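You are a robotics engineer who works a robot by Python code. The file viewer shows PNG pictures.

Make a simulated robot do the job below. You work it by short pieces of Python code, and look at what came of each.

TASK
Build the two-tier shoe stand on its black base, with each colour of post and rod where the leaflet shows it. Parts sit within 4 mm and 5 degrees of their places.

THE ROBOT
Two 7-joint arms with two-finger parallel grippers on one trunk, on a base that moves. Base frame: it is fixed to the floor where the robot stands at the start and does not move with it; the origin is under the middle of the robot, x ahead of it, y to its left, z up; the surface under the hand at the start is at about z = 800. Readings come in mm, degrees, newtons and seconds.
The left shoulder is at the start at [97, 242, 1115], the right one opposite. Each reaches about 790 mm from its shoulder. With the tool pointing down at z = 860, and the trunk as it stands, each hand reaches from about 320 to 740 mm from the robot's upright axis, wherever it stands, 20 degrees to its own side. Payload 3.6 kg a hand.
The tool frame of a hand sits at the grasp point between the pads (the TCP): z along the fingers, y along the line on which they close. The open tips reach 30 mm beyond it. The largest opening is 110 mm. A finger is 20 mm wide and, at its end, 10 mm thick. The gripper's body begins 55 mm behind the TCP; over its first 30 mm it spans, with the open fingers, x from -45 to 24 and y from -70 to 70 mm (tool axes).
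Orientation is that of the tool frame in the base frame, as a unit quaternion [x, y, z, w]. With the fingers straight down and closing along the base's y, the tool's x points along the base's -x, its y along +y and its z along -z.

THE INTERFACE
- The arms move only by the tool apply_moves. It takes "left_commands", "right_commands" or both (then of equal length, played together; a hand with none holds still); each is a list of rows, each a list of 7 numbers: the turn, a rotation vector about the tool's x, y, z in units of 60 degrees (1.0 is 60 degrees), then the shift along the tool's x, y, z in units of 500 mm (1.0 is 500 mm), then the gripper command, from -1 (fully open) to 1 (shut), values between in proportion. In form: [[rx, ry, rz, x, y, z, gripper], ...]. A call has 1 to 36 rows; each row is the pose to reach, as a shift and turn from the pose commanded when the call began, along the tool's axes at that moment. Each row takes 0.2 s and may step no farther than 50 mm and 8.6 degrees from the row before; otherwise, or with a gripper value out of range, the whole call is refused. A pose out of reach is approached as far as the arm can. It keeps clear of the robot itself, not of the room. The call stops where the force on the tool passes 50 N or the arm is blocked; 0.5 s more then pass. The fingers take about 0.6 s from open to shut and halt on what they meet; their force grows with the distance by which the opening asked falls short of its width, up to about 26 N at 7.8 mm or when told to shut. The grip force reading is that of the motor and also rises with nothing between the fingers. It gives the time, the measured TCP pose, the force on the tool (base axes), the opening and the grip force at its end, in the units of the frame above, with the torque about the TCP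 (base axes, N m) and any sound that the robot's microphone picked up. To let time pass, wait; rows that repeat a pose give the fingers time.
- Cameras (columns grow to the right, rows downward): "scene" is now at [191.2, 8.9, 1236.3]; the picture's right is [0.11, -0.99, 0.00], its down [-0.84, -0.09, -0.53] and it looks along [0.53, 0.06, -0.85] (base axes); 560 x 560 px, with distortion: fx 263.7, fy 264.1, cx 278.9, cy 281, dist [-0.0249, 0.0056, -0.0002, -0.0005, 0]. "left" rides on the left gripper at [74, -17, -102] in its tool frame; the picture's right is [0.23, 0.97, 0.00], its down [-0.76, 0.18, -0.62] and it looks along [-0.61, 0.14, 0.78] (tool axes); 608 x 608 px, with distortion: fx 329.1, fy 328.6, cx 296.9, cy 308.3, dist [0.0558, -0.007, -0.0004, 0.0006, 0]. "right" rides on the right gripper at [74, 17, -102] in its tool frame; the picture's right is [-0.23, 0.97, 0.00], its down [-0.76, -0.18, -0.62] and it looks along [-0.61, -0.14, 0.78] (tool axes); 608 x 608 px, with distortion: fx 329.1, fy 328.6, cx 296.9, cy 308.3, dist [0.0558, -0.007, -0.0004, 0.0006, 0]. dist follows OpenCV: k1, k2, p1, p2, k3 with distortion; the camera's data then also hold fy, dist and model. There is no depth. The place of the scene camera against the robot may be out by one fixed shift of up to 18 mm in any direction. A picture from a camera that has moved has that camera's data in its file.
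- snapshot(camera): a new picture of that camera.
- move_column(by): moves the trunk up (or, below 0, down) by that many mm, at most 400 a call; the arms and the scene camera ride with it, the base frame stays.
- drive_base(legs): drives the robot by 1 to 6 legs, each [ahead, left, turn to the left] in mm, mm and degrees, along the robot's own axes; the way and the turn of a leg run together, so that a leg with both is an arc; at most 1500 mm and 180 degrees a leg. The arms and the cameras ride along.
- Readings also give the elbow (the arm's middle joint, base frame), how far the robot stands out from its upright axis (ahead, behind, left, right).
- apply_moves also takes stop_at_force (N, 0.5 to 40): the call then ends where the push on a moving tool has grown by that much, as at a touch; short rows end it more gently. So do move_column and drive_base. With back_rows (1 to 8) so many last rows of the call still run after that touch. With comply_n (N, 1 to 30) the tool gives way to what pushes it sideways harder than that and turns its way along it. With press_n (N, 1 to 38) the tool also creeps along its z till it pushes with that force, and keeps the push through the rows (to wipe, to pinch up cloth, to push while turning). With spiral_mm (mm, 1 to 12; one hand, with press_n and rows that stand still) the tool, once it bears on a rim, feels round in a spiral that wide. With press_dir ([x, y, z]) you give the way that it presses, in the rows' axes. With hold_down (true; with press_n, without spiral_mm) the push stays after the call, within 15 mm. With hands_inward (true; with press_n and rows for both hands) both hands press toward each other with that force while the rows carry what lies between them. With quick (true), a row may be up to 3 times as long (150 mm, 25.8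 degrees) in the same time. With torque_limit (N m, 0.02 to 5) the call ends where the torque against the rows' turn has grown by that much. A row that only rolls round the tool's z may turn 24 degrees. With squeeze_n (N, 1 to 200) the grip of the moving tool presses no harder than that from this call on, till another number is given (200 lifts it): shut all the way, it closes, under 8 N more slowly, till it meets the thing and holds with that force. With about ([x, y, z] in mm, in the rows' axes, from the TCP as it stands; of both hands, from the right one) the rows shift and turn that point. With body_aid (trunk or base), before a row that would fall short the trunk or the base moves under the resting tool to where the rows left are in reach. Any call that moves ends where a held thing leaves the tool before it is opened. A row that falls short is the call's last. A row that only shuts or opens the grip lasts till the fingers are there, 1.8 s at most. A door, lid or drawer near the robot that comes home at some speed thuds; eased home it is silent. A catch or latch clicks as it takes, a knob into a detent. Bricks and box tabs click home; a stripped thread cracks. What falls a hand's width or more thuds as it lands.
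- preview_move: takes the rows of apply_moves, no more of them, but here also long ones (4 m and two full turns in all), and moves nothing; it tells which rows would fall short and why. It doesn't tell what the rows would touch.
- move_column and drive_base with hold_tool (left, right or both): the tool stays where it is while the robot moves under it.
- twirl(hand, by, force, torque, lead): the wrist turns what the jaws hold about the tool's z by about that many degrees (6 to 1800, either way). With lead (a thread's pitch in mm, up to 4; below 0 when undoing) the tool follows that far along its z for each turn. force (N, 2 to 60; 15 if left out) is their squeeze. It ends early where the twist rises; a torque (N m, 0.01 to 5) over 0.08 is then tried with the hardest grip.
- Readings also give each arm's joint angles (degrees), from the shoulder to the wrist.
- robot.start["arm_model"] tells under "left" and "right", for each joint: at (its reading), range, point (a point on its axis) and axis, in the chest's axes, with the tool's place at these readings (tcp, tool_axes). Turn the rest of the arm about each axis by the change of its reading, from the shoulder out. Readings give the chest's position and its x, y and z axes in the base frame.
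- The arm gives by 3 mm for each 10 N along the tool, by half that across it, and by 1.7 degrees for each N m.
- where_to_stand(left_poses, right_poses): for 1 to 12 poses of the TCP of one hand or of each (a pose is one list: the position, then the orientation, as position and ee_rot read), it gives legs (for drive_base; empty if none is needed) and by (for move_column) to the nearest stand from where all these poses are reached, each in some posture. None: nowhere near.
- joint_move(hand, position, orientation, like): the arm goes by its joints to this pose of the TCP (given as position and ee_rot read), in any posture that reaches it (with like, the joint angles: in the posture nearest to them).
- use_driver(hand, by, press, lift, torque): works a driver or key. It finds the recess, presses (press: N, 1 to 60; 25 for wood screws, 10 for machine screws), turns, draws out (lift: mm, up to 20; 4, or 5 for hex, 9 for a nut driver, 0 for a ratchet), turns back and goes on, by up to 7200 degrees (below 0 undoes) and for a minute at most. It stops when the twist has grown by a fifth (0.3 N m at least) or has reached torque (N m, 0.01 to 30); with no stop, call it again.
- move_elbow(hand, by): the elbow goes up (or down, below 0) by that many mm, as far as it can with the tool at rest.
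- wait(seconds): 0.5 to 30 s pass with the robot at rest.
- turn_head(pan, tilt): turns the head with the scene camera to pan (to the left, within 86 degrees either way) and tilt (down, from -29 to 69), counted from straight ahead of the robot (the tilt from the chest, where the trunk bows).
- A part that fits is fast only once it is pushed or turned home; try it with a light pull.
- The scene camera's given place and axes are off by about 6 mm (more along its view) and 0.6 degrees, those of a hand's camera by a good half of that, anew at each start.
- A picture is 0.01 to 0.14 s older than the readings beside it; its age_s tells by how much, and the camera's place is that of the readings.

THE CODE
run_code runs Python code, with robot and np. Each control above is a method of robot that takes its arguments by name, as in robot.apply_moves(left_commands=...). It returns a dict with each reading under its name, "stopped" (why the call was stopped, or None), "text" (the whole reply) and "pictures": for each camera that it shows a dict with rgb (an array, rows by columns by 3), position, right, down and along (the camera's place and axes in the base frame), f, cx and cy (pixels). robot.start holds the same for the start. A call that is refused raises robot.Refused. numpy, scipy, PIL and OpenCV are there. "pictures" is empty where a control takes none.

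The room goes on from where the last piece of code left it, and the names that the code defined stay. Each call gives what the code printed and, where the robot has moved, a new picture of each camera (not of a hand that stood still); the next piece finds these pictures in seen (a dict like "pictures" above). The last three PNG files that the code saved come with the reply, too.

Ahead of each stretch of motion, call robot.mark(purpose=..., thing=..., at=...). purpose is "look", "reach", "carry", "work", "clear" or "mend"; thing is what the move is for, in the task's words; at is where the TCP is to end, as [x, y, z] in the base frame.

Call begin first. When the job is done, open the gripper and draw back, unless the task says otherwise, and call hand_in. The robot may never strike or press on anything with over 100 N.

Request:
begin()

```text
The code runs in /workdir/runs/start0.
clock: 0.0
left_position: [338.8, 456.0, 1124.7]
left_ee_rot: [-0.001, 1.0, 0.001, 0.0]
left_contact_force: [0.4, 0.4, -0.4]
left_torque: [0.03, 0.01, -0.01]
left_grip_width: 109.9
left_grasp_force: 0.1
left_joint angles: [33.4, 131.7, -13.0, 113.1, 163.1, -104.2, 41.7]
left_elbow: [49.5, 477.8, 1316.7]
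right_position: [345.7, 40.8, 1103.7]
right_ee_rot: [0.0, 1.0, 0.0, 0.001]
right_contact_force: [-0.3, 0.1, 0.1]
right_torque: [0.01, -0.02, -0.05]
right_grip_width: 110.1
right_grasp_force: 0.0
right_joint angles: [142.5, 6.3, -94.2, 103.5, 159.4, -98.7, 123.2]
right_elbow: [338.4, -246.5, 1314.8]
trunk travel left (down, up): [-232.0, 531.0]
robot x, y, heading: [-2.2, 1.9, -0.1]
stands out: [417.0, 283.0, 550.0, 308.0]
chest position: [77.0, -0.7, 1119.0]
chest axes: [[0.9766, 0.0, -0.2151], [0.0, 1.0, -0.0002], [0.2151, 0.0002, 0.9766]]
head pan, tilt: [6.1, 58.0]
at 0 s; pictures: scene, right, left
```

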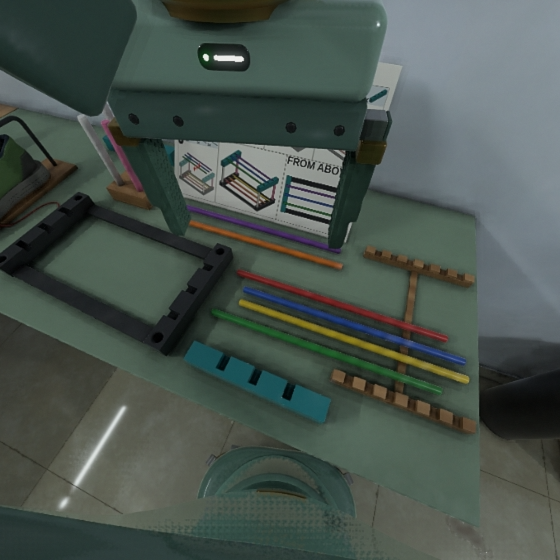

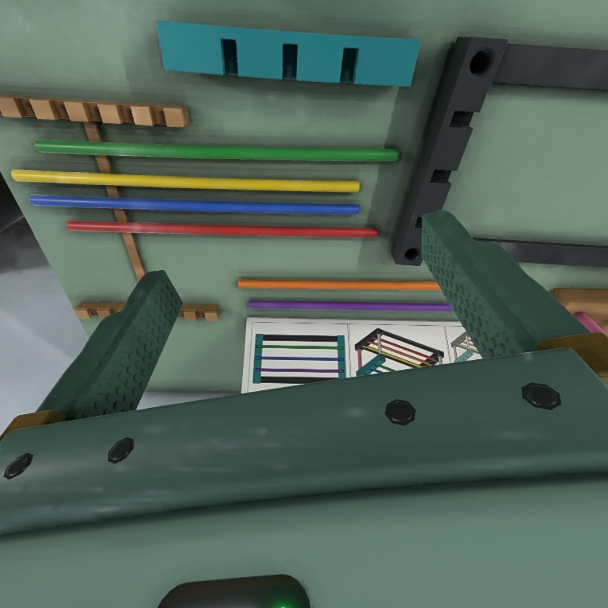

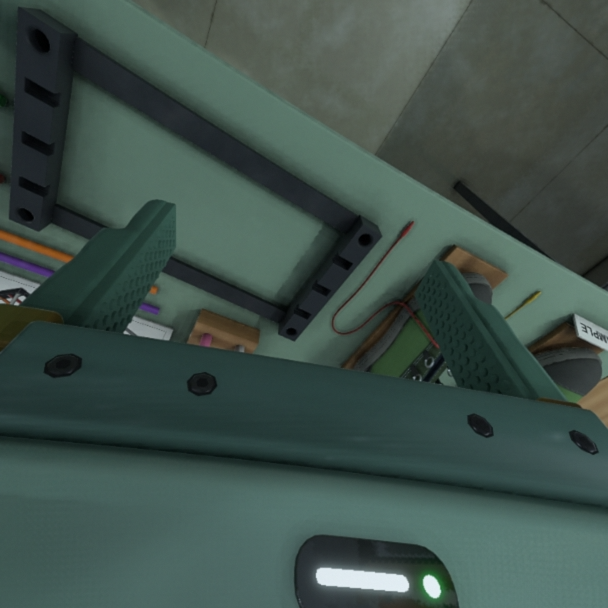

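```python
import numpy as np, cv2, os
from PIL import Image
print(os.getcwd())
print(robot.start.keys())
P=robot.start['pictures']
for k,v in P.items():
    print(k,{a:(b if a!='rgb' else b.shape) for a,b in v.items()})
    Image.fromarray(v['rgb']).resize((v['rgb'].shape[1]*2,v['rgb'].shape[0]*2),Image.LANCZOS).save(f's0_{k}.png')
print(robot.start['arm_model'])
print([m for m in dir(robot) if not m.startswith('_')])
```

```text
/workdir/runs/start0
dict_keys(['stopped', 'text', 'clock', 'left_position', 'left_ee_rot', 'left_contact_force', 'left_torque', 'left_grip_width', 'left_grasp_force', 'left_joint angles', 'left_elbow', 'right_position', 'right_ee_rot', 'right_contact_force', 'right_torque', 'right_grip_width', 'right_grasp_force', 'right_joint angles', 'right_elbow', 'trunk travel left (down, up)', 'robot x, y, heading', 'stands out', 'chest position', 'chest axes', 'head pan, tilt', 'pictures', 'arm_model'])
scene {'position': array([ 191.2,    8.9, 1236.3]), 'right': array([ 1.057e-01, -9.944e-01,  2.000e-04]), 'down': array([-0.8437, -0.0897, -0.5293]), 'along': array([ 0.5263,  0.0558, -0.8485]), 'f': 263.7, 'cx': 278.9, 'cy': 281.0, 'fy': 264.1, 'dist': array([-0.0249,  0.0056, -0.0002, -0.0005,  0.    ]), 'model': 'radial', 'age_s': 0.09, 'rgb': (560, 560, 3)}
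right {'position': array([ 272.1,   58.4, 1206. ]), 'right': array([0.2265, 0.974 , 0.    ]), 'down': array([ 0.7623, -0.1773,  0.6224]), 'along': array([ 0.6062, -0.1409, -0.7826]), 'f': 329.1, 'cx': 296.9, 'cy': 308.3, 'fy': 328.6, 'dist': array([ 0.0558, -0.007 , -0.0004,  0.0006,  0.    ]), 'model': 'radial', 'age_s': 0.107, 'rgb': (608, 608, 3)}
left {'position': array([ 265.5,  439.3, 1225.4]), 'right': array([-2.277e-01,  9.737e-01,  3.000e-04]), 'down': array([0.7614, 0.1778, 0.6234]), 'along': array([ 0.607 ,  0.1421, -0.7819]), 'f': 329.1, 'cx': 296.9, 'cy': 308.3, 'fy': 328.6, 'dist': array([ 0.0558, -0.007 , -0.0004,  0.0006,  0.    ]), 'model': 'radial', 'age_s': 0.091, 'rgb': (608, 608, 3)}
{'left': {'at': [33.39, 131.72, -13.01, 113.06, 163.12, -104.2, 41.68], 'range': [[-66.0, 170.0], [-23.0, 147.0], [-147.0, 147.0], [2.0, 144.0], [-164.0, 164.0], [-164.0, 164.0], [-172.0, 172.0]], 'point': [[19.4, 173.4, 0.2], [19.4, 241.5, 0.2], [-14.9, 311.3, 52.2], [-68.5, 478.7, 185.1], [22.0, 486.2, 218.1], [213.4, 455.9, 246.9], [225.2, 455.9, 193.2]], 'axis': [[0.0, -1.0, -0.0002], [0.8347, -0.0001, 0.5507], [0.3665, -0.7463, -0.5556], [0.2126, 0.6486, -0.7308], [-0.977, 0.1545, -0.1471], [-0.6692, -0.6475, 0.3645], [-0.215, -0.0006, 0.9766]], 'slides': [False, False, False, False, False, False, False], 'tcp': [254.2, 456.0, 61.4], 'tool_axes': [[-0.9766, -0.0009, -0.215], [-0.001, 1.0, 0.0004], [0.215, 0.0006, -0.9766]]}, 'right': {'at': [142.51, 6.27, -94.21, 103.53, 159.37, -98.73, 123.18], 'range': [[-66.0, 170.0], [-23.0, 147.0], [-147.0, 147.0], [2.0, 144.0], [-164.0, 164.0], [-164.0, 164.0], [-172.0, 172.0]], 'point': [[19.4, -173.9, 0.1], [19.4, -241.9, 0.1], [76.0, -252.2, 74.0], [211.7, -247.2, 247.5], [227.8, -152.3, 256.9], [223.8, 41.4, 228.8], [235.7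, 41.5, 175.1]], 'axis': [[0.0, -1.0, -0.0002], [0.7938, 0.0002, -0.6082], [0.6046, -0.1094, 0.789], [-0.7867, 0.0728, 0.613], [-0.0205, 0.9894, -0.1437], [0.8156, 0.4742, -0.3316], [0.2161, 0.0004, -0.9764]], 'slides': [False, False, False, False, False, False, False], 'tcp': [264.9, 41.5, 43.3], 'tool_axes': [[-0.9764, -0.0002, -0.2161], [-0.0002, 1.0, 0.0003], [0.2161, 0.0004, -0.9764]]}}
['Refused', 'start']
at 0 s; pictures: s0_scene.png, s0_right.png, s0_left.png
```

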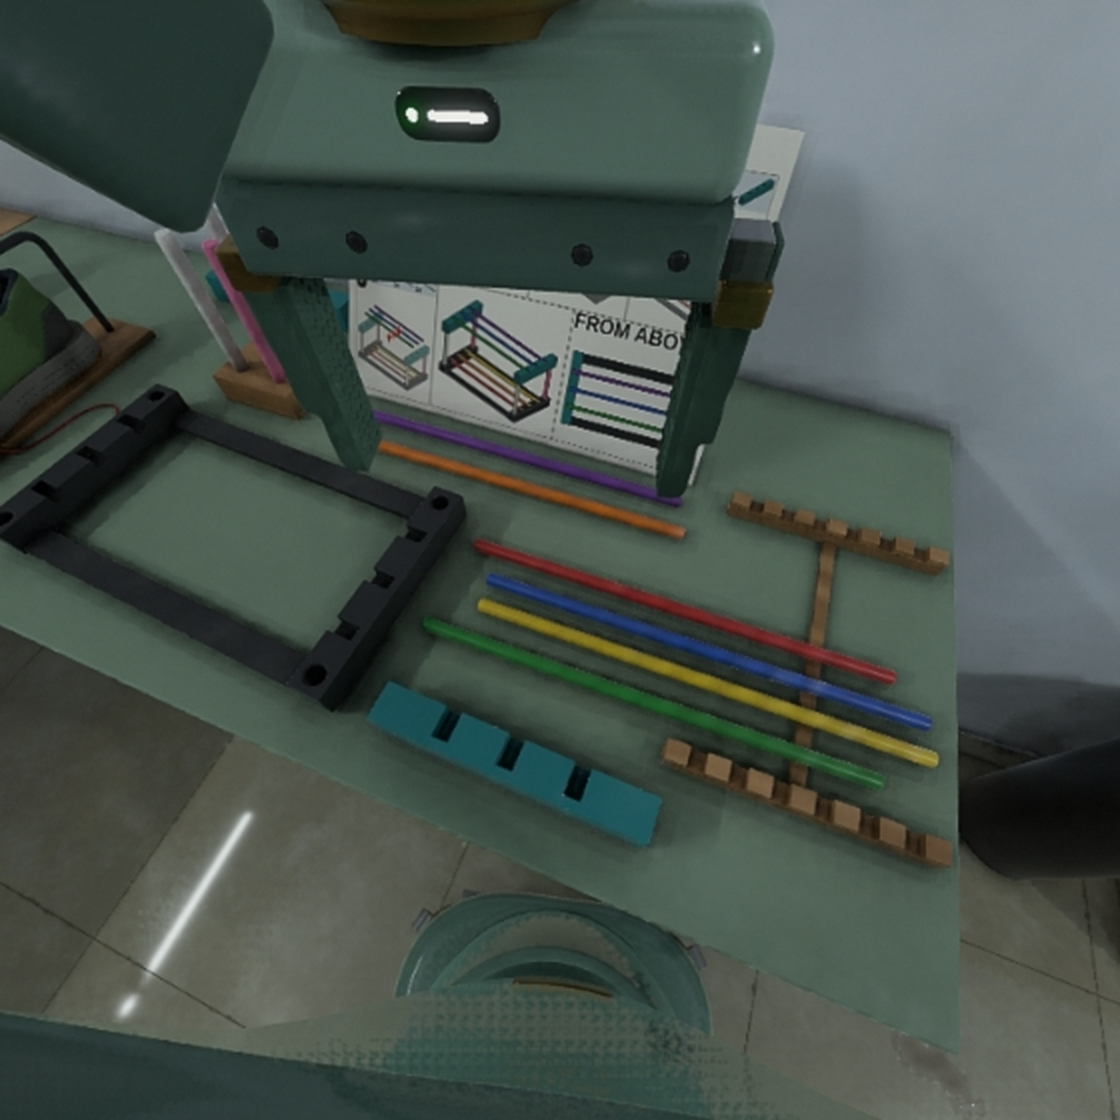

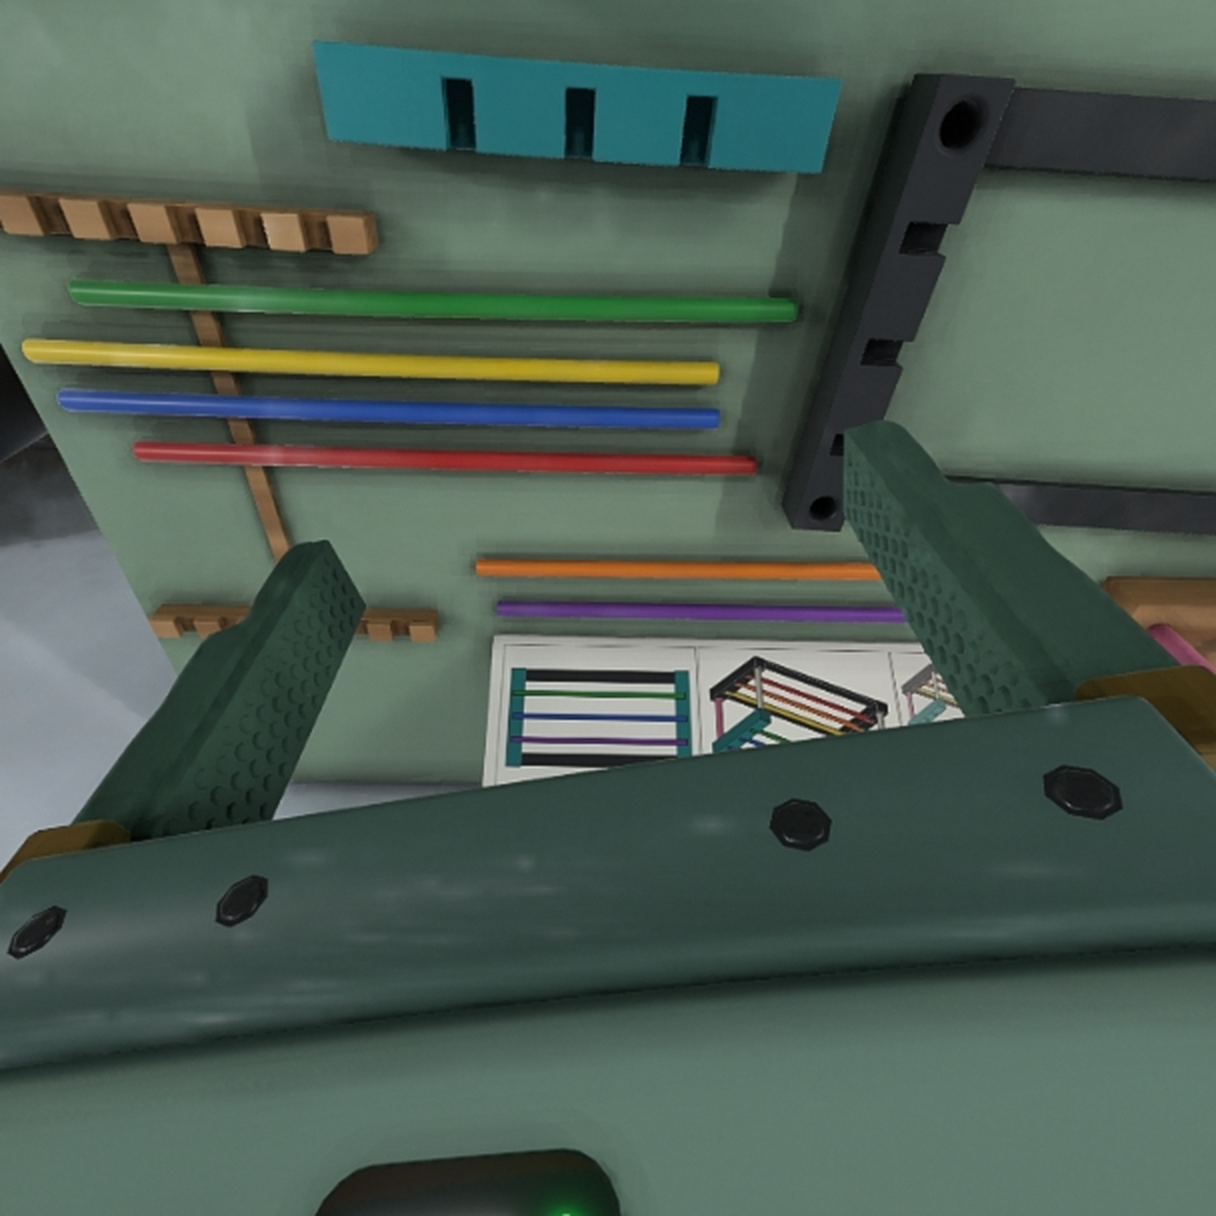

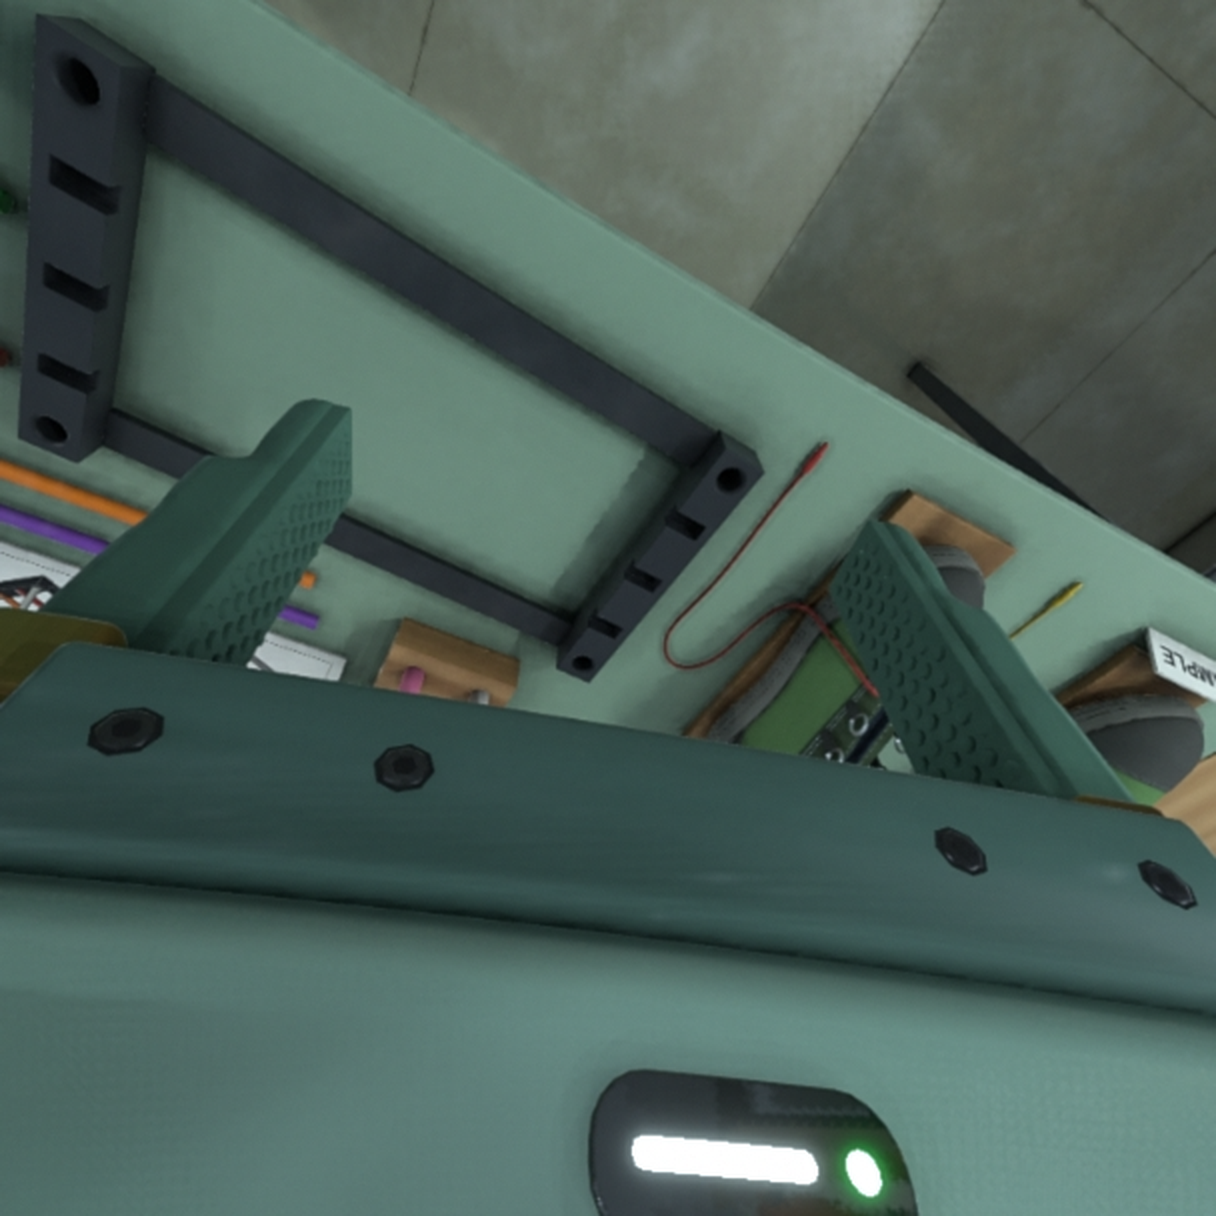

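```python
from scipy.spatial.transform import Rotation as Rot, Slerp
from scipy.optimize import least_squares
np.set_printoptions(precision=1,suppress=True,linewidth=150)
def camR(c):
    R=np.array([c['right'],c['down'],c['along']],float)
    u,s,vt=np.linalg.svd(R); return u@vt
def K(c): return np.array([[c['f'],0,c['cx']],[0,c['fy'],c['cy']],[0,0,1.]])
def ray(c,uv):
    p=cv2.undistortPoints(np.array([[uv]],float),K(c),np.array(c['dist'],float))[0,0]
    d=camR(c).T@np.array([p[0],p[1],1.]); return d/np.linalg.norm(d)
def onz(c,uv,z):
    d=ray(c,uv); o=np.array(c['position'],float); return o+d*(z-o[2])/d[2]
def proj(c,P):
    P=np.atleast_2d(np.array(P,float)); X=(P-np.array(c['position']))@camR(c).T
    x=X[:,0]/X[:,2]; y=X[:,1]/X[:,2]; k1,k2,p1,p2,k3=c['dist']; r2=x*x+y*y
    f=1+k1*r2+k2*r2*r2+k3*r2**3
    xd=x*f+2*p1*x*y+p2*(r2+2*x*x); yd=y*f+p1*(r2+2*y*y)+2*p2*x*y
    return np.stack([c['f']*xd+c['cx'],c['fy']*yd+c['cy']],1)
def tri(obs):
    A=np.zeros((3,3));b=np.zeros(3)
    for c,uv in obs:
        d=ray(c,uv);M=np.eye(3)-np.outer(d,d);A+=M;b+=M@np.array(c['position'])
    X=np.linalg.solve(A,b)
    return X,[np.round(proj(c,X)[0]-uv,1) for c,uv in obs]
def crop(c,x0,y0,x1,y1,s,name,gamma=1.0,pts=None,grid=True):
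    im=c['rgb'][y0:y1,x0:x1].astype(np.float32)/255
    im=(np.clip(im,0,1)**gamma*255).astype(np.uint8)
    im=cv2.resize(im,None,fx=s,fy=s,interpolation=cv2.INTER_CUBIC)
    im=np.ascontiguousarray(im)
    if grid:
        st=10 if (x1-x0)<=150 else (20 if (x1-x0)<=320 else 50)
        for x in range((x0//st+1)*st,x1,st):
            X=int((x-x0+.5)*s); cv2.line(im,(X,0),(X,8),(255,255,0),1); cv2.putText(im,str(x),(X-12,20),0,0.38,(255,255,0),1)
        for y in range((y0//st+1)*st,y1,st):
            Y=int((y-y0+.5)*s); cv2.line(im,(0,Y),(8,Y),(255,255,0),1); cv2.putText(im,str(y),(10,Y+4),0,0.38,(255,255,0),1)
    if pts is not None:
        for p in pts:
            cv2.circle(im,(int(round((p[0]-x0+.5)*s)),int(round((p[1]-y0+.5)*s))),2,(255,0,0),-1)
    if name: Image.fromarray(im).save(name)
    return im
S0=dict(robot.start['pictures'])
h=lambda x,y:((x-.5)/2,(y-.5)/2)
sc,rc,lc=S0['scene'],S0['right'],S0['left']
print('hole near right',tri([(sc,h(314,675)),(rc,h(961,124)),(lc,h(78,81))]))
print('hole near right',tri([(rc,h(961,124)),(lc,h(78,81))]))
print('hole far right',tri([(sc,h(439,503)),(rc,h(822,508)),(lc,h(51,430))]))
print('hole far right',tri([(rc,h(822,508)),(lc,h(51,430))]))
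print('hole far left',tri([(sc,h(156,397)),(lc,h(583,663))]))
print('hole near left',tri([(sc,h(4,517)),(lc,h(730,479))]))
for n,a,b in [('green',(427,624),(797,310)),('green',(884,781),(72,291)),('yellow',(480,605),(718,374)),('yellow',(936,760),(25,350)),('blue',(489,580),(718,418)),('blue',(930,723),(60,400)),('red',(477,546),(755,466)),('red',(894,677),(136,451)),('orange',(684,533),(477,567)),('purple',(681,502),(498,608))]:
    print(n,tri([(sc,h(*a)),(rc,h(*b))]), onz(rc,h(*b),806))
```

```text
hole near right (array([322.1, 215.8, 831.4]), [array([ 3.3, -3.4]), array([ 4.5, -7.2]), array([ 0.7, -2.4])])
hole near right (array([325.5, 213.6, 829.3]), [array([ 0.1, -1.6]), array([0.3, 1.6])])
hole far right (array([505.1, 156.1, 829.6]), [array([ 2.1, -2.2]), array([ 2.5, -3.6]), array([ 0.2, -0.7])])
hole far right (array([509.2, 153.3, 827.3]), [array([-0.2, -1.2]), array([-0.2,  1.2])])
hole far left (array([613. , 511.9, 836.1]), [array([ 0.1, -0.9]), array([ 0.3, -1.2])])
hole near left (array([433.7, 568.2, 839.5]), [array([ 0.3, -0.7]), array([ 0.5, -1.1])])
green (array([407.9, 162. , 750.8]), [array([ 1.9, -1. ]), array([ 2.7, -2.8])]) [393.6 146.5 806. ]
green (array([ 296.4, -252.5,  780.5]), [array([ 2., -2.]), array([ 1.4, -3.9])]) [ 298. -238.  806.]
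yellow (array([428.2, 108.1, 767.7]), [array([ 2.3, -1.7]), array([ 2.9, -3.9])]) [418.2 100.  806. ]
yellow (array([ 317.6, -298.4,  784.3]), [array([ 2.3, -2.6]), array([ 1.5, -4.6])]) [ 319.2 -285.4  806. ]
blue (array([457.9, 104.7, 766.9]), [array([ 2.1, -1.6]), array([ 2.5, -3.4])]) [445.   97.2 806. ]
blue (array([ 347.8, -299.9,  785.7]), [array([ 2. , -2.3]), array([ 1.3, -3.9])]) [ 347.8 -287.5  806. ]
red (array([505.4, 128. , 755.5]), [array([ 1.9, -1.4]), array([ 2.2, -3. ])]) [482.8 117.1 806. ]
red (array([ 387.6, -278.7,  784.1]), [array([ 1.8, -2.1]), array([ 1.2, -3.5])]) [ 385.4 -265.7  806. ]
orange (array([525.7, -91.2, 784.9]), [array([ 1.2, -1.6]), array([ 1. , -2.5])]) [516.9 -86.5 806. ]
purple (array([568.7, -89. , 782.8]), [array([ 1.1, -1.5]), array([ 0.8, -2.4])]) [556.5 -83.6 806. ]
at 0 s; pictures: none, as the robot has not moved
```

```python
ST={k:v for k,v in robot.start.items()}
def upd(r):
    for k,v in r.items():
        if k!='pictures': ST[k]=v
    return r
def pose(hd): return np.array(ST[hd+'_position'],float),Rot.from_quat(ST[hd+'_ee_rot'])
R0=Rot.from_quat([0,1,0,0])
def down(yaw,pitch=0,roll=0):
    # yaw about base z; pitch>0 swings the fingers toward the tool's -x (away from the camera side)
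    return Rot.from_euler('z',yaw,degrees=True)*R0*Rot.from_euler('y',-pitch,degrees=True)*Rot.from_euler('x',roll,degrees=True)
def gcmd(w): return float(np.clip(1-2*w/110.,-1,1))
GR={'left':-1.,'right':-1.}
def torow(hd,p,R,g,base=None):
    p0,Rr=base if base is not None else pose(hd)
    return list((Rr.inv()*R).as_rotvec(degrees=True)/60)+list(Rr.inv().apply(np.array(p)-p0)/500)+[float(g)]
def path(hd,wps,vmax=40.,wmax=7.5,blend=35.,n=None,ease=2.5,start=None):
    """wps: list of (pos,Rot,grip or None). Smooth path with rounded corners; returns list of (p,R,g)"""
    p0,Rr=start if start is not None else pose(hd)
    Ps=[p0];Rs=[Rr];Gs=[GR[hd]]
    for p,R,g in wps:
        Ps.append(np.array(p,float));Rs.append(R if R is not None else Rs[-1]);Gs.append(g if g is not None else Gs[-1])
    L=[max(np.linalg.norm(Ps[i+1]-Ps[i])/vmax,np.degrees((Rs[i].inv()*Rs[i+1]).magnitude())/wmax,1e-3) for i in range(len(Ps)-1)]
    T=np.r_[0,np.cumsum(L)]
    sl=Slerp(T,Rot.concatenate(Rs)); Pa=np.array(Ps)
    def P(t):
        q=np.array([np.interp(t,T,Pa[:,k]) for k in range(3)])
        for i in range(1,len(T)-1):
            v0=(Pa[i]-Pa[i-1])/L[i-1];v1=(Pa[i+1]-Pa[i])/L[i]
            b=min(blend/vmax,L[i-1]/2,L[i]/2)
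            if abs(t-T[i])<b: q=q+(v1-v0)*(b-abs(t-T[i]))**2/(4*b)
        return q
    tot=T[-1]
    N=n or max(2,int(np.ceil(tot+ease)))
    a=min(ease,N/2.)
    def s(k):
        v=tot/(N-a)
        if k<a: return .5*v*k*k/a
        if k>N-a: return tot-.5*v*(N-k)**2/a
        return v*(k-a/2)
    out=[]
    for k in range(1,N+1):
        t=min(max(s(k),0),tot)
        out.append((P(t),sl(t),float(np.interp(t,T,Gs))))
    return out
def rows(hd,pl): return [torow(hd,*x) for x in pl]
def show(r,hd=None):
    for q in ([hd] if hd else ['left','right']):
        R=Rot.from_quat(r[q+'_ee_rot']); e=(R*R0.inv()).as_euler('xyz',degrees=True)
        print(q,'p',np.array(r[q+'_position']),'rpy',e,'F',np.array(r[q+'_contact_force']),'T',r[q+'_torque'],'w',r[q+'_grip_width'],'gf',r[q+'_grasp_force'],'\n   j',r[q+'_joint angles'],'el',r[q+'_elbow'])
    print('stopped:',r['stopped'],'clock',r['clock'])
    ex=[l for l in r['text'].split('\n') if not any(l.startswith(s) for s in ('left_','right_','clock','trunk travel','robot x','stands out','chest','head pan'))]
    if ex: print('  |',' | '.join(ex))
def go(hd,wps,hold=0,pk={},**kw):
    pl=path(hd,wps,**pk); pl+= [pl[-1]]*hold
    r=upd(robot.apply_moves(**{hd+'_commands':rows(hd,pl)},**kw)); GR[hd]=pl[-1][2]; show(r,hd); return r
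def prev(hd,wps,pk={}):
    pl=path(hd,wps,**pk)
    r=robot.preview_move(**{hd+'_commands':rows(hd,pl)}); print(len(pl),r['text']); return r
def PQ(p,R): return list(map(float,p))+list(map(float,R.as_quat()))
for nm,hd,ps in [('R rods','right',[PQ((345,-45,825),down(76)),PQ((430,-75,825),down(76))]),
              ('R base','right',[PQ((470,362,840),down(73)),PQ((515,348,840),down(73))]),
              ('L rods','left',[PQ((345,-45,825),down(-104)),PQ((430,-75,825),down(-104)),PQ((605,110,825),down(-104))]),
              ('L rods+','left',[PQ((345,-45,825),down(76)),PQ((430,-75,825),down(76)),PQ((605,110,825),down(76))]),
              ('L base','left',[PQ((470,362,840),down(-107)),PQ((515,348,1030),down(-107))]),
              ('L posts','left',[PQ((660,440,960),down(-17)),PQ((700,440,1050),down(-17))]),
              ('L far hole','left',[PQ((613,510,980),down(-17))]),
              ('L bar2','left',[PQ((780,450,830),down(-104))]),
              ]:
    r=robot.where_to_stand(**{hd+'_poses':ps}); print(nm,r['text'])
```

```text
R rods legs: []
by: 0.0
R base legs: [[75.0, 300.0, 0.0]]
by: 0.0
L rods legs: [[0.0, 0.0, -15.0]]
by: 0.0
L rods+ legs: [[0.0, 0.0, -15.0]]
by: 0.0
L base legs: []
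by: 0.0
L posts legs: [[150.0, 150.0, 0.0]]
by: 100.0
L far hole legs: [[75.0, 75.0, 0.0]]
by: 0.0
L bar2 legs: [[150.0, 300.0, 0.0], [0.0, 0.0, -15.0]]
by: 0.0
at 0 s; pictures: scene
```

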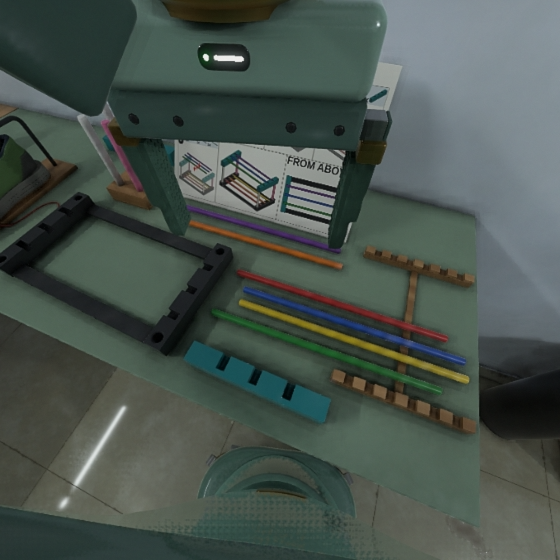

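```python
tgt=(365,-150,1050)
wp=[(tgt,down(76),gcmd(40))]
prev('right',wp)
robot.mark(purpose='look',thing='leaflet',at=list(tgt))
r=go('right',wp)
S1=dict(r['pictures']); print(S1.keys())
```

```text
13 every row is in reach
right p [ 365.4 -150.5 1051.2] rpy [ 0.2  0.  76.3] F [-0.3  0.9 -0.6] T [0.04, 0.0, -0.05] w 40.4 gf 0.1 
   j [118.2, 42.7, -79.1, 129.2, 155.4, -122.6, 55.6] el [337.0, -430.5, 1183.6]
stopped: None clock 3.4
  | right joints allow a turn about the tool's z of: [160.0, -240.0]
dict_keys([])
at 3 s; pictures: scene, right
```

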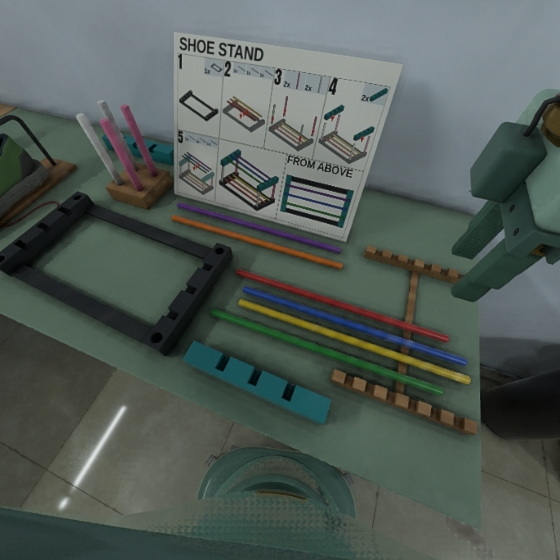

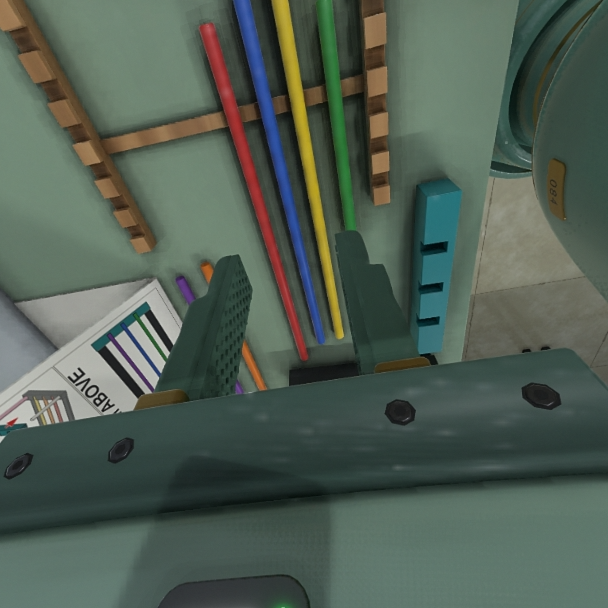

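```python
def snap(cam,n=1):
    ims=[]
    for i in range(n):
        r=robot.snapshot(camera=cam); c=r['pictures'][cam]; ims.append(c['rgb'].astype(np.float32))
    c=dict(c); c['rgb']=np.clip(np.mean(ims,0)+.5,0,255).astype(np.uint8); return c
S1={'scene':snap('scene',6),'right':snap('right',4)}
c=S1['scene']
src=np.float32([[174,32],[403,64],[346,241],[174,193]])
W,H=1500,1125
M=cv2.getPerspectiveTransform(src,np.float32([[20,20],[W-20,20],[W-20,H-20],[20,H-20]]))
im=cv2.warpPerspective(c['rgb'],M,(W,H),flags=cv2.INTER_LANCZOS4)
im=np.clip(im.astype(float)*1.45,0,255).astype(np.uint8)
Image.fromarray(im).save('leaf.png')
crop(c,60,80,220,230,7,'posts.png',0.7)
crop(c,170,110,370,245,7,'leaf2.png',0.8,grid=False)
```

```text
at 3 s; pictures: leaf.png, posts.png, leaf2.png
```

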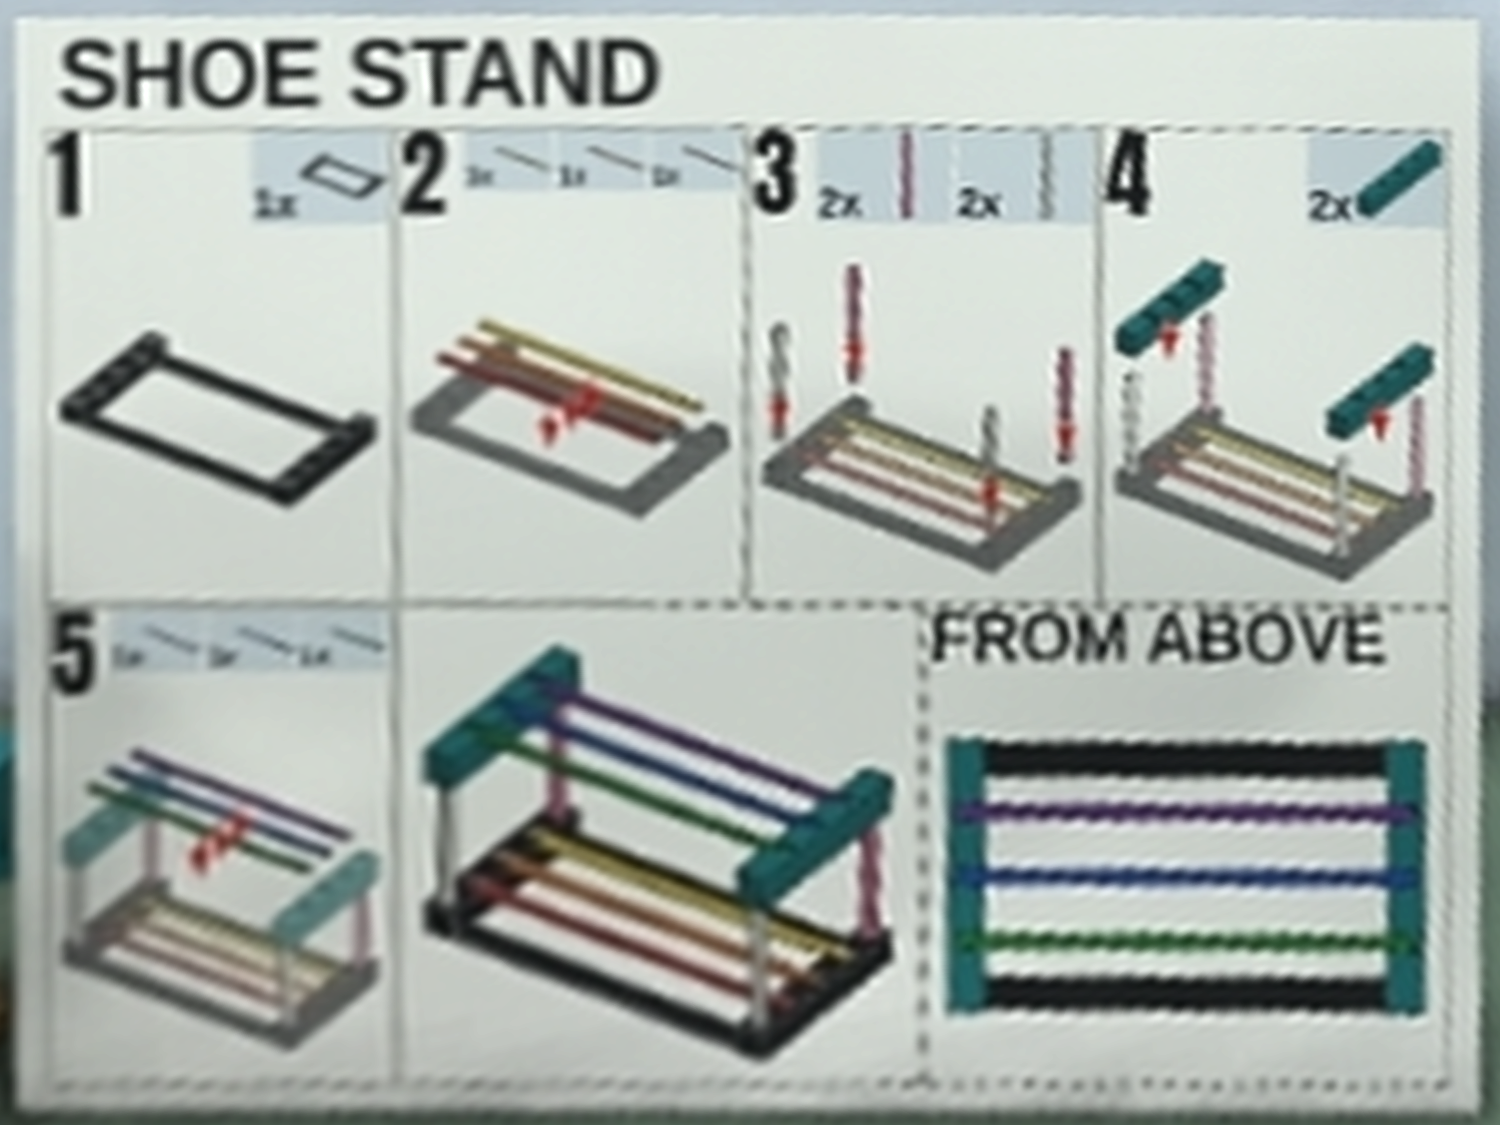

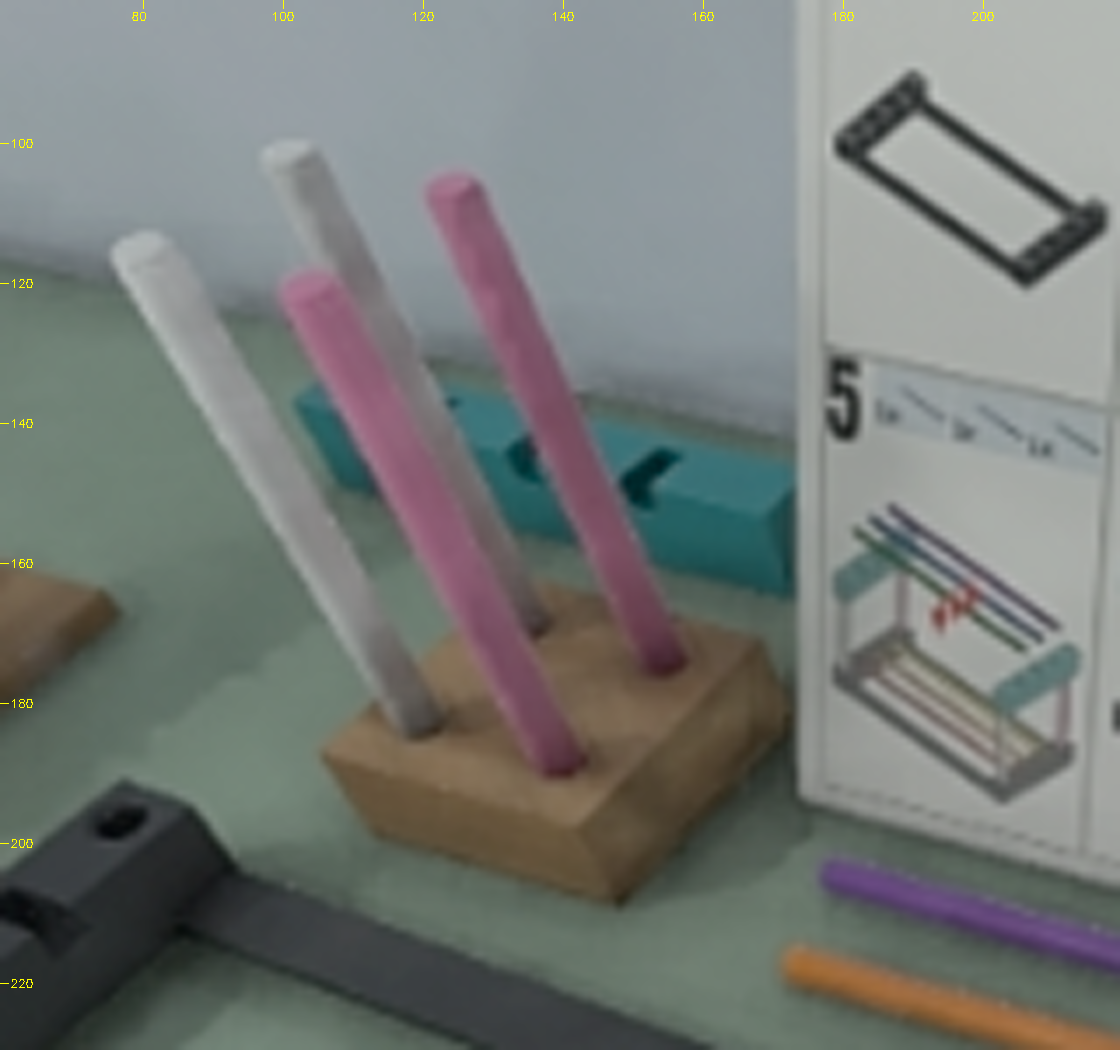

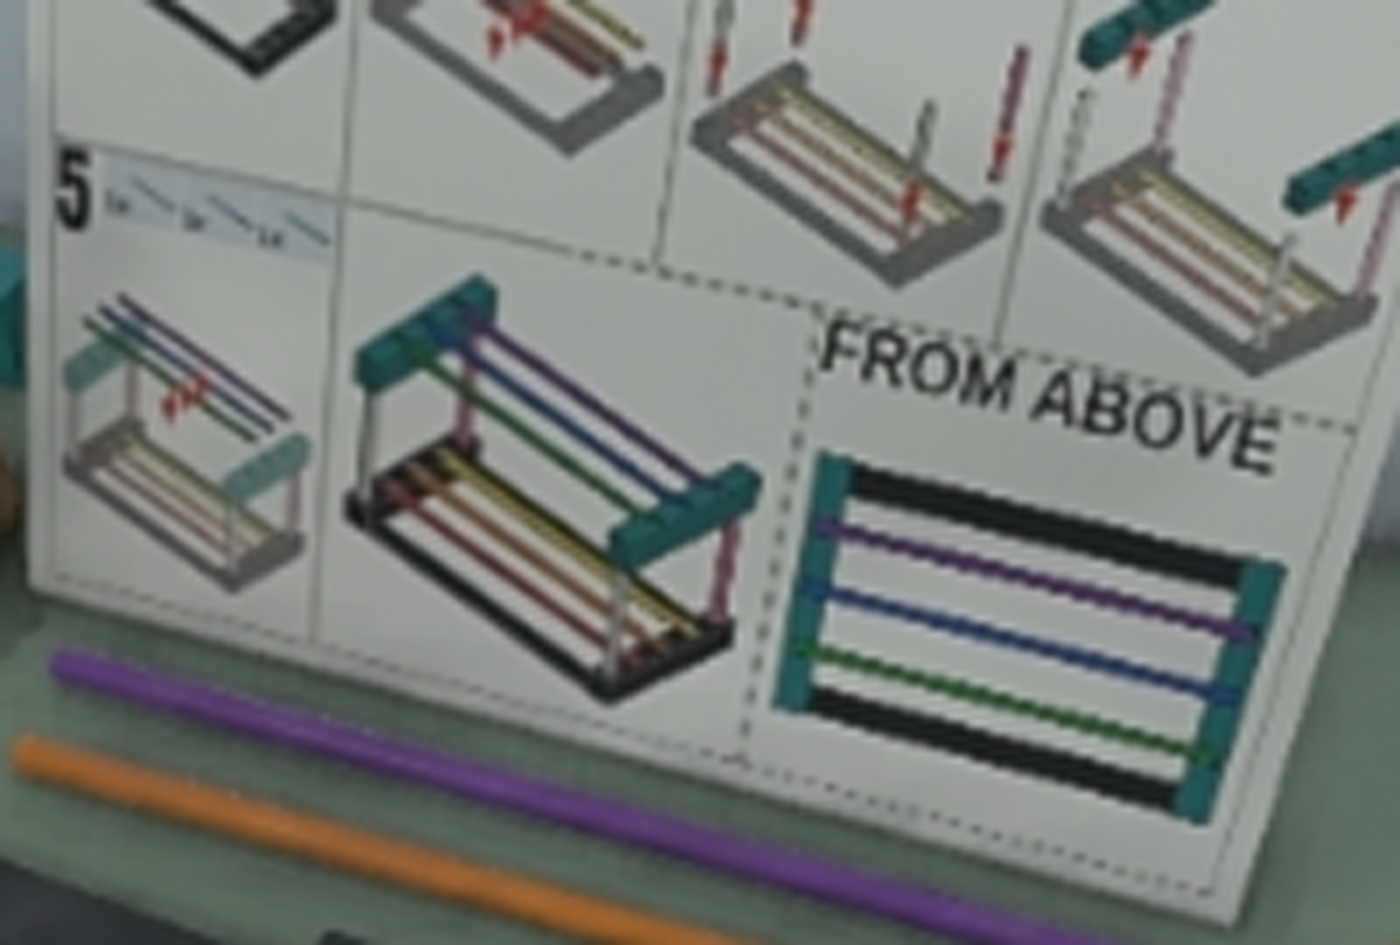

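```python
S1['left']=snap('left',6)
crop(S0['right'],380,25,530,275,5,'a.png',0.55)
crop(S1['left'],0,0,110,240,5,'b.png',0.55)
crop(S1['left'],265,205,395,350,8,'c.png',0.55)
print({k:v for k,v in S1['left'].items() if k!='rgb'})
print({k:v for k,v in S1['scene'].items() if k!='rgb'})
print({k:v for k,v in S1['right'].items() if k!='rgb'})
```

```text
{'position': array([ 265.6,  439.4, 1225.5]), 'right': array([-0.2,  1. ,  0. ]), 'down': array([0.8, 0.2, 0.6]), 'along': array([ 0.6,  0.1, -0.8]), 'f': 329.1, 'cx': 296.9, 'cy': 308.3, 'fy': 328.6, 'dist': array([ 0.1, -0. , -0. ,  0. ,  0. ]), 'model': 'radial', 'age_s': 0.115}
{'position': array([ 192.3,    8.5, 1234. ]), 'right': array([ 0.1, -1. , -0. ]), 'down': array([-0.8, -0.1, -0.5]), 'along': array([ 0.5,  0.1, -0.8]), 'f': 263.7, 'cx': 278.9, 'cy': 281.0, 'fy': 264.1, 'dist': array([-0.,  0., -0., -0.,  0.]), 'model': 'radial', 'age_s': 0.114}
{'position': array([ 330.9, -217.8, 1153.4]), 'right': array([-0.9,  0.5,  0. ]), 'down': array([0.4, 0.7, 0.6]), 'along': array([ 0.3,  0.6, -0.8]), 'f': 329.1, 'cx': 296.9, 'cy': 308.3, 'fy': 328.6, 'dist': array([ 0.1, -0. , -0. ,  0. ,  0. ]), 'model': 'radial', 'age_s': 0.097}
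at 3 s; pictures: a.png, b.png, c.png
```

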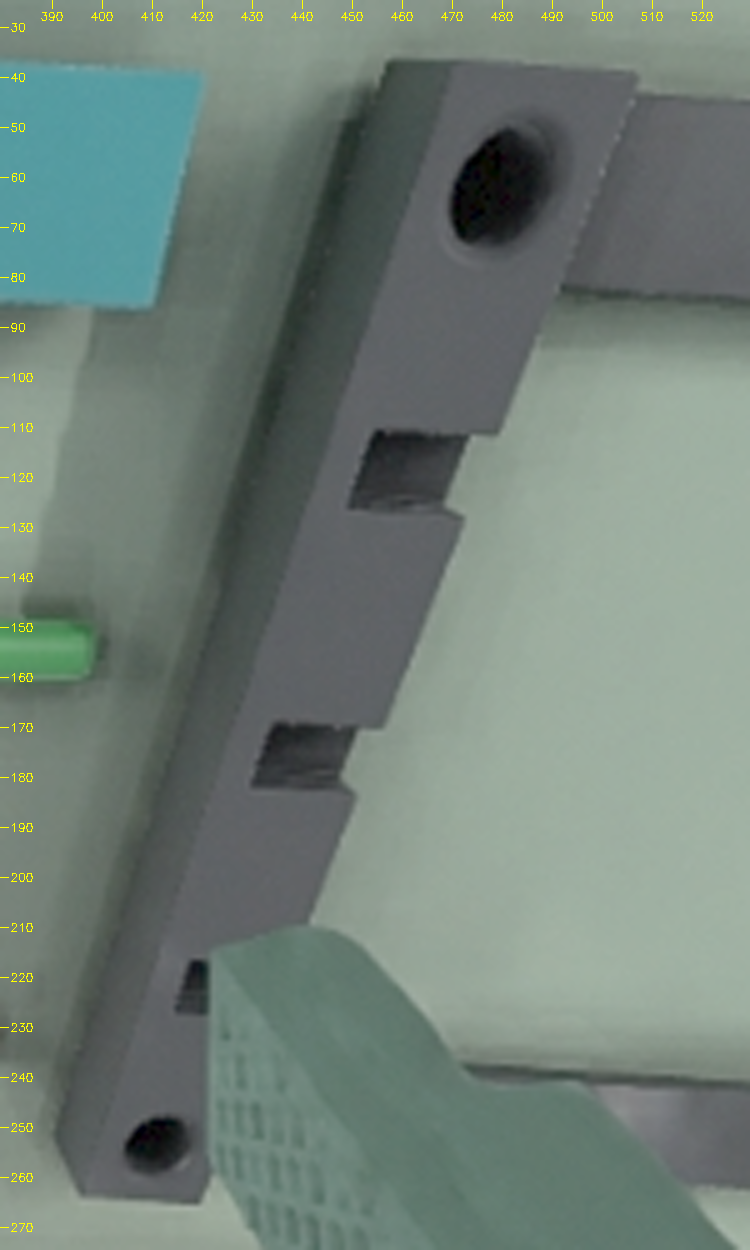

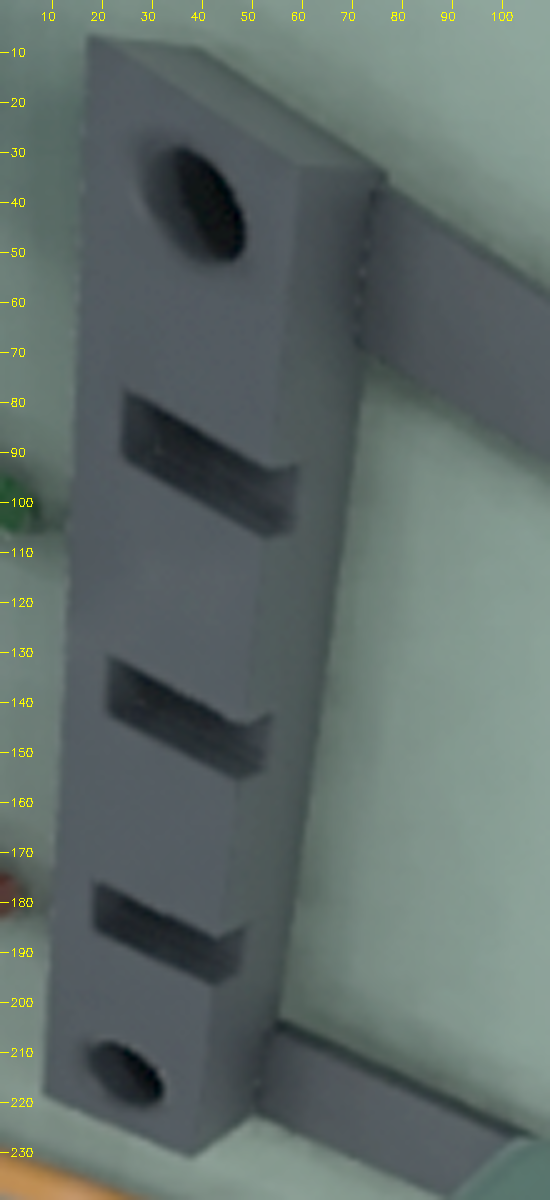

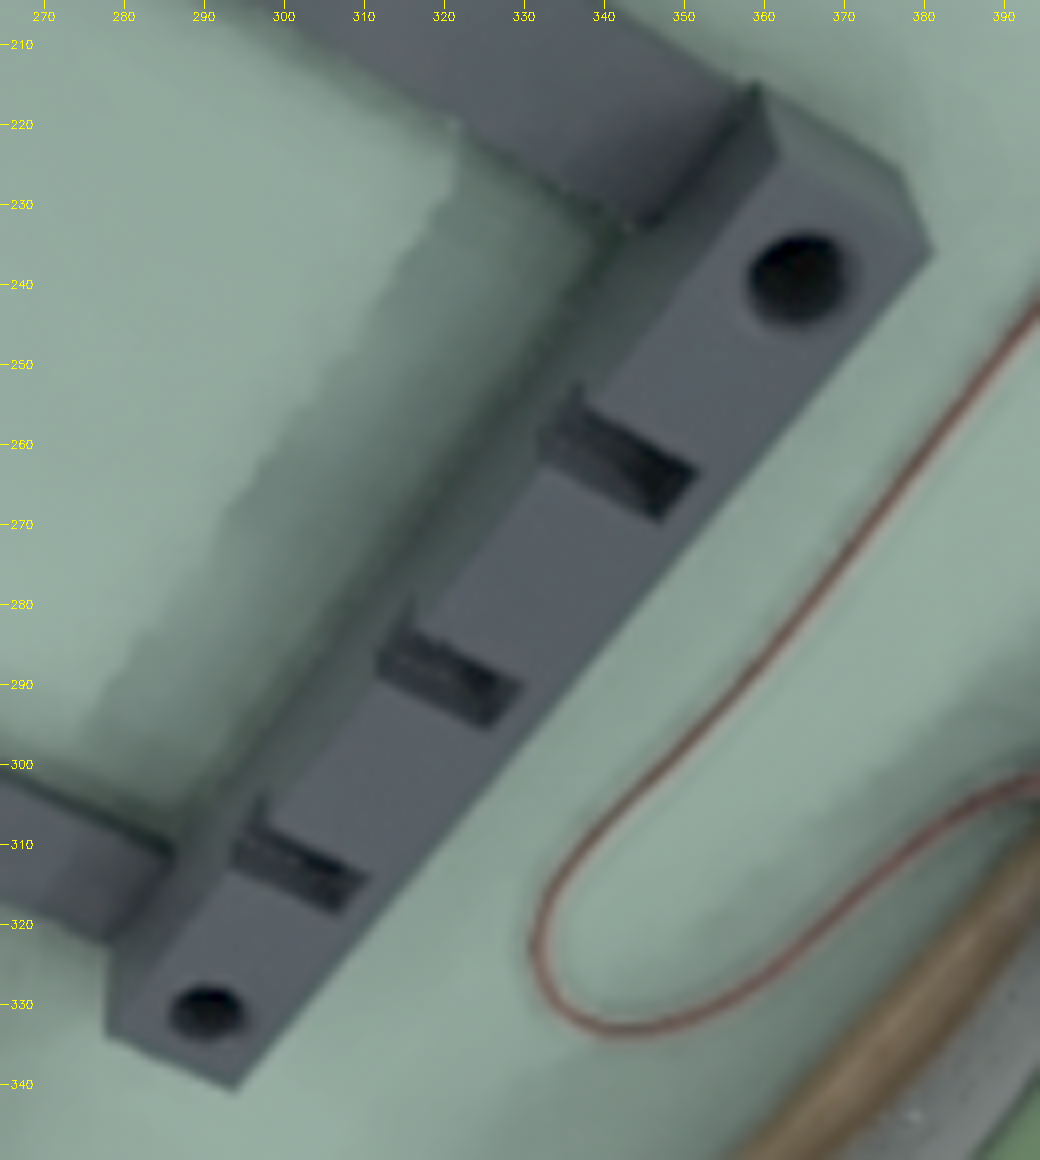

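```python
crop(S1['scene'],130,235,340,430,6,'a.png',0.55)
crop(S1['scene'],0,185,110,285,10,'b.png',0.55)
crop(S0['right'],145,10,430,100,5,'c.png',0.8)
```

```text
at 3 s; pictures: a.png, b.png, c.png
```

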